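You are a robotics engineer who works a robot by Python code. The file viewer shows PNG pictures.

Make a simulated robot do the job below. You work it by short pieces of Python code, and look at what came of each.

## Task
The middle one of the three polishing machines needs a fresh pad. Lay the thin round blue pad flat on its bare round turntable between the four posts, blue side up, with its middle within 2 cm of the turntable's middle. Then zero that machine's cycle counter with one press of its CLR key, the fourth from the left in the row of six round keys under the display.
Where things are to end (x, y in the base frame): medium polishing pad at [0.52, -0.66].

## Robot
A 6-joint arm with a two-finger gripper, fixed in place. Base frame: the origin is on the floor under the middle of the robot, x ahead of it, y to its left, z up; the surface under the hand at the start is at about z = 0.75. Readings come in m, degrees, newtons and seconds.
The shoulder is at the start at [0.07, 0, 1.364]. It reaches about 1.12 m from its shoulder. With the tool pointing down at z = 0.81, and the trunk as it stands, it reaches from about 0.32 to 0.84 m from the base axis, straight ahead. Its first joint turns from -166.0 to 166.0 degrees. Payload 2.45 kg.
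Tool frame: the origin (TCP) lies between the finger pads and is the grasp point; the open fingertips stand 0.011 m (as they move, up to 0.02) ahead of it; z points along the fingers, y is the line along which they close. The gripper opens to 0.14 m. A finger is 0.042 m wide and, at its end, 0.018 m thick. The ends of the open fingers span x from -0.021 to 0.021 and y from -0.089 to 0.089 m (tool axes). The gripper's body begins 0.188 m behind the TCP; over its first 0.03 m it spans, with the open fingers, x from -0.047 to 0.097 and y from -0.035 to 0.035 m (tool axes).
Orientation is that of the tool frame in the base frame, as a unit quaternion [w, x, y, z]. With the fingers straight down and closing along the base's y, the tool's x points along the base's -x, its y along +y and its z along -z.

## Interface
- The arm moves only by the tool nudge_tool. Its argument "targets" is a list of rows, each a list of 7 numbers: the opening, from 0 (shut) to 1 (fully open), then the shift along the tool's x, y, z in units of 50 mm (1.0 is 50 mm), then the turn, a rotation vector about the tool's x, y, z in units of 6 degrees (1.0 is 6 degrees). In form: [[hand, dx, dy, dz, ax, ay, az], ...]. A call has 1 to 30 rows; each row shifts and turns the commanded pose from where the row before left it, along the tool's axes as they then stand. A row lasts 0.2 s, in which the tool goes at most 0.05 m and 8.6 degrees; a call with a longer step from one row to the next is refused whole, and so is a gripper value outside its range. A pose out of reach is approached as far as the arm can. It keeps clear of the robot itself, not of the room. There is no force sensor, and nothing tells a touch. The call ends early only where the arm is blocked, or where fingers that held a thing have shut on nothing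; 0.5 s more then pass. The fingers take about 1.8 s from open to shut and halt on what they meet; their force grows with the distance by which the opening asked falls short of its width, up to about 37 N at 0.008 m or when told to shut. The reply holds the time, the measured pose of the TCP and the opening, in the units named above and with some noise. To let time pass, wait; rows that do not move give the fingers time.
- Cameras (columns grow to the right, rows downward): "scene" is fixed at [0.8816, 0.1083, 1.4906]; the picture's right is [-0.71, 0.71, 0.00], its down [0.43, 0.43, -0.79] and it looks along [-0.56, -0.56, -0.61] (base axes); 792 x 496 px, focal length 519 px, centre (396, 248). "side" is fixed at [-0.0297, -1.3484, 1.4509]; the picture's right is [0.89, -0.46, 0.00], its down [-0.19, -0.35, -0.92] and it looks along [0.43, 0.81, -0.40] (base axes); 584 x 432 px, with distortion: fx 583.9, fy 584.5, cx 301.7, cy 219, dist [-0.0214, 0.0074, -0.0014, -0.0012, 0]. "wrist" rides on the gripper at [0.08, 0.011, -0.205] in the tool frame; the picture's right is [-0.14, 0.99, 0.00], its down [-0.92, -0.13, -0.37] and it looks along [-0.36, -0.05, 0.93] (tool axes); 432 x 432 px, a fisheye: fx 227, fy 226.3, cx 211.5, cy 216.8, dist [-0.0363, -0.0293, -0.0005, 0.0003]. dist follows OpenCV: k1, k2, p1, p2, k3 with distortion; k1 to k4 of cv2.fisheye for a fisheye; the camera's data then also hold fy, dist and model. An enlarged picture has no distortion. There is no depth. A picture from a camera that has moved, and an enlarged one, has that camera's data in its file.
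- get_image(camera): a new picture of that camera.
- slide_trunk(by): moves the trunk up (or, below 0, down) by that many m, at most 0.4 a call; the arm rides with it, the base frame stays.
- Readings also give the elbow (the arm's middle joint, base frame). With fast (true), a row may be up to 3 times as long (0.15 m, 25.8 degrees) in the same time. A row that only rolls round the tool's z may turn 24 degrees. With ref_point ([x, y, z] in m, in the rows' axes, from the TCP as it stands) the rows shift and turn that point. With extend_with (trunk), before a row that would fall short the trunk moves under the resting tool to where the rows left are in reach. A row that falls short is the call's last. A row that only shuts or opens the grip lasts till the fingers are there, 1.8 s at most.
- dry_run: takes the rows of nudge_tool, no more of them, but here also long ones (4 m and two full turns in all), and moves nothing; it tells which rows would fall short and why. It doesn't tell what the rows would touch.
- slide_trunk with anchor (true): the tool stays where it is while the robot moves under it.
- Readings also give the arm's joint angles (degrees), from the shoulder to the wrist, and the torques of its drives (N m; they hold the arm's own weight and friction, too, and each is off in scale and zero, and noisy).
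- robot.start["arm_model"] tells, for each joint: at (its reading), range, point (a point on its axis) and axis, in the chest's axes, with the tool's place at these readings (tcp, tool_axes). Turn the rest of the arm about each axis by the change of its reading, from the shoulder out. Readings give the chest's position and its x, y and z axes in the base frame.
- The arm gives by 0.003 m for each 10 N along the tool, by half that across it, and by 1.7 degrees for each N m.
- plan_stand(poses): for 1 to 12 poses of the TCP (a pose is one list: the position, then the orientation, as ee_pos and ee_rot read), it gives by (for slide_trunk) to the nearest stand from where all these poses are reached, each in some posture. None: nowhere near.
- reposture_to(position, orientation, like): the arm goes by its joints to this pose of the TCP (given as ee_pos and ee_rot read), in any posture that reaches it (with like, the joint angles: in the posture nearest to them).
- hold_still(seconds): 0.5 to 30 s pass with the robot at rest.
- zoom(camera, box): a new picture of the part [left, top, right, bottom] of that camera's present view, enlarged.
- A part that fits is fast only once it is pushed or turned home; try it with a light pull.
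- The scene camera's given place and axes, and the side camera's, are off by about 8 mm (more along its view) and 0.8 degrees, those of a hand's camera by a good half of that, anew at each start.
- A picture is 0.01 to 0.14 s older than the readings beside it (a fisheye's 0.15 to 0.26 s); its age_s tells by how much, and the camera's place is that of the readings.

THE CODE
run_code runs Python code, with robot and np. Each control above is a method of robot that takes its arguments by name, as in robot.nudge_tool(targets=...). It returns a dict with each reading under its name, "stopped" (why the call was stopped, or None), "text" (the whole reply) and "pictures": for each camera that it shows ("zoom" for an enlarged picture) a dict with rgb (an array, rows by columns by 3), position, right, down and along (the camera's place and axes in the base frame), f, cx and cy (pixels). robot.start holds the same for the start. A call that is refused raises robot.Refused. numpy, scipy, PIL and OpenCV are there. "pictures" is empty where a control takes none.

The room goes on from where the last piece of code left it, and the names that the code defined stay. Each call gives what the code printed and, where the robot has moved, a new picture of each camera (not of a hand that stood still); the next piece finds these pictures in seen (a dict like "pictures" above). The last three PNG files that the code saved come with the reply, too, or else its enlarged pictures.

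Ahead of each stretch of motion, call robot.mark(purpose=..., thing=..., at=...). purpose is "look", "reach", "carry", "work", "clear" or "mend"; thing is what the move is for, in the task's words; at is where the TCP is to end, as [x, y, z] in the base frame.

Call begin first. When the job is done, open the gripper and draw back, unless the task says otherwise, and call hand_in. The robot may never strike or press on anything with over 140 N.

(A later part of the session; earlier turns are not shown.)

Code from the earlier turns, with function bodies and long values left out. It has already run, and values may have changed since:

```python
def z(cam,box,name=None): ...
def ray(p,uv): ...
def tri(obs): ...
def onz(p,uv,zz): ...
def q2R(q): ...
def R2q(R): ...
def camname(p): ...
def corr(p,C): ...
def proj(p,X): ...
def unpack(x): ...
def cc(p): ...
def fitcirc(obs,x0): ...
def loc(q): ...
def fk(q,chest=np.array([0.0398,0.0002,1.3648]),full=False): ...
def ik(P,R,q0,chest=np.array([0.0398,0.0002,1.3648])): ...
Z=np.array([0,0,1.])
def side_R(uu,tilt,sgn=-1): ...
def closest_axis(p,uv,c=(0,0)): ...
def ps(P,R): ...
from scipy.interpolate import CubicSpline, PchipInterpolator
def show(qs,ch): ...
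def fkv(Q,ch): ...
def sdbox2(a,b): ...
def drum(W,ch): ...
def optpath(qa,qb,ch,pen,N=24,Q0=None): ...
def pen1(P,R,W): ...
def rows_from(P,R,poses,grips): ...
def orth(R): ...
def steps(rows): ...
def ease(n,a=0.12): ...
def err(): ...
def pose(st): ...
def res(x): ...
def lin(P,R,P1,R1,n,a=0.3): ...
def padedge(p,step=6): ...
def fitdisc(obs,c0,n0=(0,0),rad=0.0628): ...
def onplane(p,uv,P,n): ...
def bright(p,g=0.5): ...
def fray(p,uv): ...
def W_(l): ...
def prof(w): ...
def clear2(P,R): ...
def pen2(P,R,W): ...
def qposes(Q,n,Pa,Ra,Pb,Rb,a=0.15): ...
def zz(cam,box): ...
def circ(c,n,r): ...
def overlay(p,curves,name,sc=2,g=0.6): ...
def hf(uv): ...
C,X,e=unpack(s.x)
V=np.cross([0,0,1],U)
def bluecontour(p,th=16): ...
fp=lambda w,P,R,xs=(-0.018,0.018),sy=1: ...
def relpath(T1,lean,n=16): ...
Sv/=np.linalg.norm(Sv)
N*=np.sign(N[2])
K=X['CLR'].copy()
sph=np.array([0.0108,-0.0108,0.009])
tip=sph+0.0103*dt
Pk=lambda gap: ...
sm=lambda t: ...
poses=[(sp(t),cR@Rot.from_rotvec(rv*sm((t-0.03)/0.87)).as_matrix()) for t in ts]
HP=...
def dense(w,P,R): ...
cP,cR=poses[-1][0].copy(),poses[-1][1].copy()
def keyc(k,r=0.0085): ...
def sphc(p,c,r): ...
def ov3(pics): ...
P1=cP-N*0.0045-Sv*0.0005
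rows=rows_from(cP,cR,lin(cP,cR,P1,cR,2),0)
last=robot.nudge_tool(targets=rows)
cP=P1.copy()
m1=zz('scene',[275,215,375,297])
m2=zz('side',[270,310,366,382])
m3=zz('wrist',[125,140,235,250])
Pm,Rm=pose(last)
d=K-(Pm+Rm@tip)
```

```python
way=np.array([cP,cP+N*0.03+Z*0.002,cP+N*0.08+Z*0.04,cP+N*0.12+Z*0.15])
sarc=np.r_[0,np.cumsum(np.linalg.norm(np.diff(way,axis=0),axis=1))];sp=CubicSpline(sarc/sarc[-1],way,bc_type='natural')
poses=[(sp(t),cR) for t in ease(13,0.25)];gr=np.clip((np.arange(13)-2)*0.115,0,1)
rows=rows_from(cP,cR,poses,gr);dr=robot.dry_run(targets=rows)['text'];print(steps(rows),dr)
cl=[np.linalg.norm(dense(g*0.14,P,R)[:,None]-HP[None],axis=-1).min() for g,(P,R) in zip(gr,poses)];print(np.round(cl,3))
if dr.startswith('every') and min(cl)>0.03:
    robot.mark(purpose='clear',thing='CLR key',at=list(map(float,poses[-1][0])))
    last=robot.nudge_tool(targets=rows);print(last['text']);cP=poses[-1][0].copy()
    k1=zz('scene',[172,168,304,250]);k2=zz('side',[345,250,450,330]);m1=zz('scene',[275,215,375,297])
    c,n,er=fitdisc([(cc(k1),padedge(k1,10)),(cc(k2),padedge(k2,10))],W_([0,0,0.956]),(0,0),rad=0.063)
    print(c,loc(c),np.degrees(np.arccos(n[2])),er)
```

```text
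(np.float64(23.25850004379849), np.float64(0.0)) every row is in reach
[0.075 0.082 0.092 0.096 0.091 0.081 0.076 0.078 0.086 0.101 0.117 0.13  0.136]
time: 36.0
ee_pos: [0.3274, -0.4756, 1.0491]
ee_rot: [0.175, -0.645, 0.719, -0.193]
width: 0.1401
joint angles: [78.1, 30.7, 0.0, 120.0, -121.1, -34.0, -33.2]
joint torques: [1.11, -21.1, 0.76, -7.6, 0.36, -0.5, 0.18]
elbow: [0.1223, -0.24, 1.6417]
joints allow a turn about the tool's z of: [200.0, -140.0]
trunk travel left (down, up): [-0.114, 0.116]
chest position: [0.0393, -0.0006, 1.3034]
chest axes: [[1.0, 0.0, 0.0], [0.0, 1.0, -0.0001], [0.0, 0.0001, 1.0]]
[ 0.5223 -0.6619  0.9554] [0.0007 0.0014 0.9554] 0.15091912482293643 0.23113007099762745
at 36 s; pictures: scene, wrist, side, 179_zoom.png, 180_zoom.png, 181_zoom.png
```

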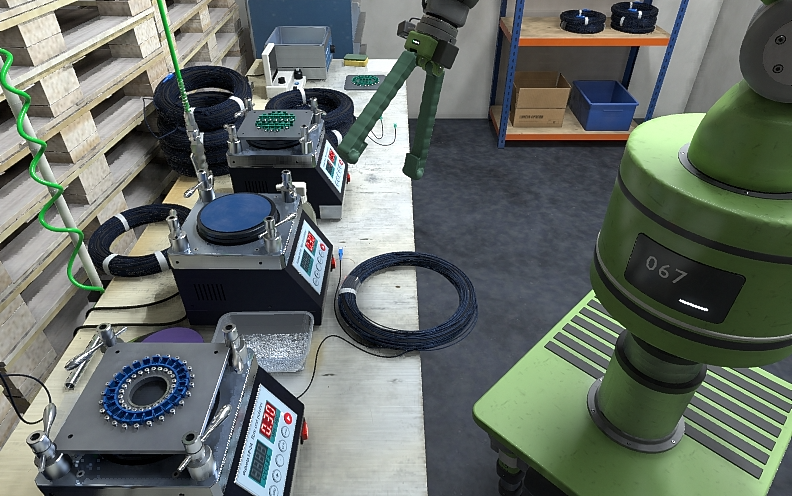

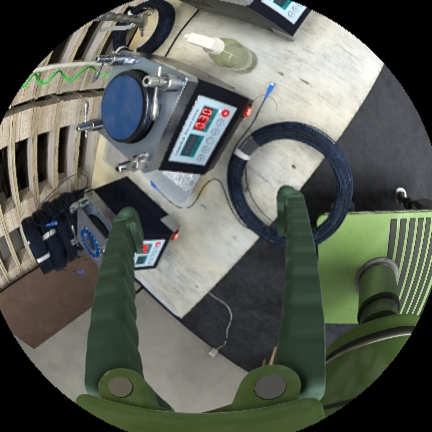

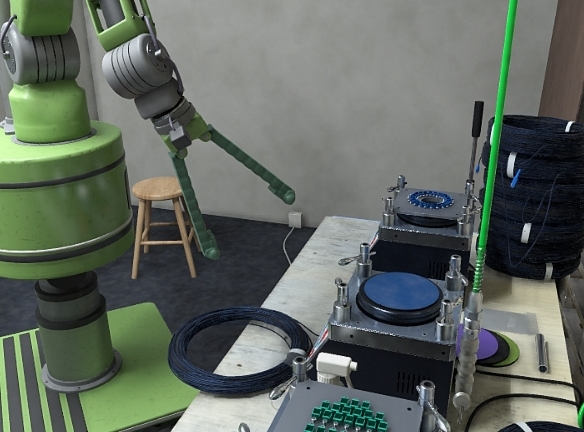

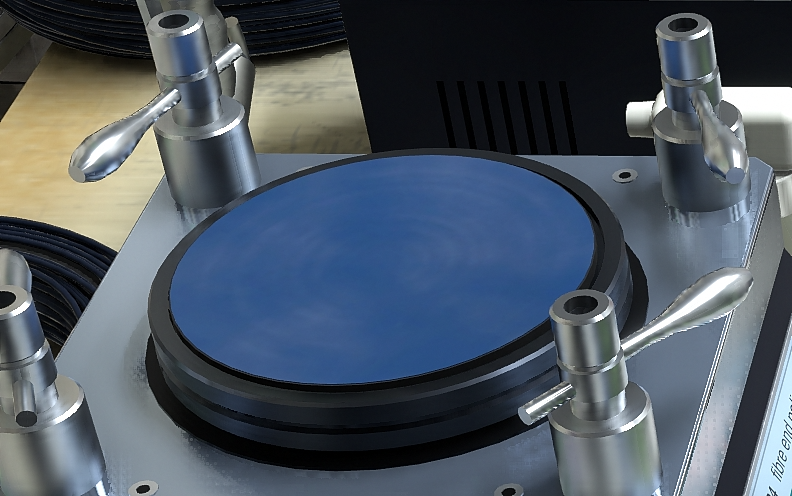

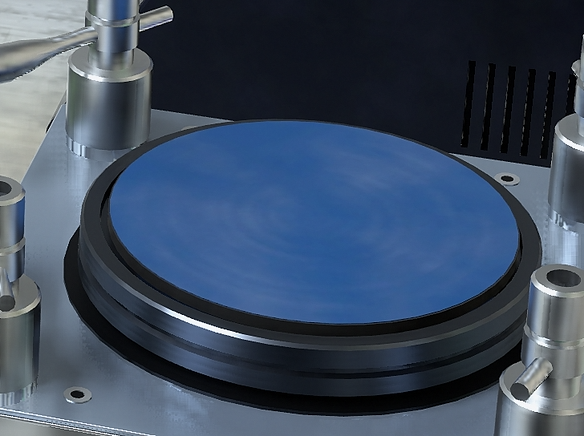

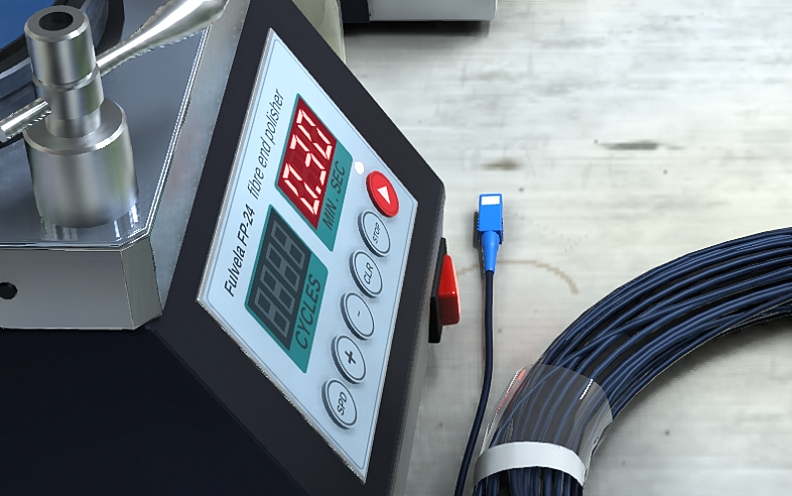

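Request:
hand_in()

```text
Handed in.
```

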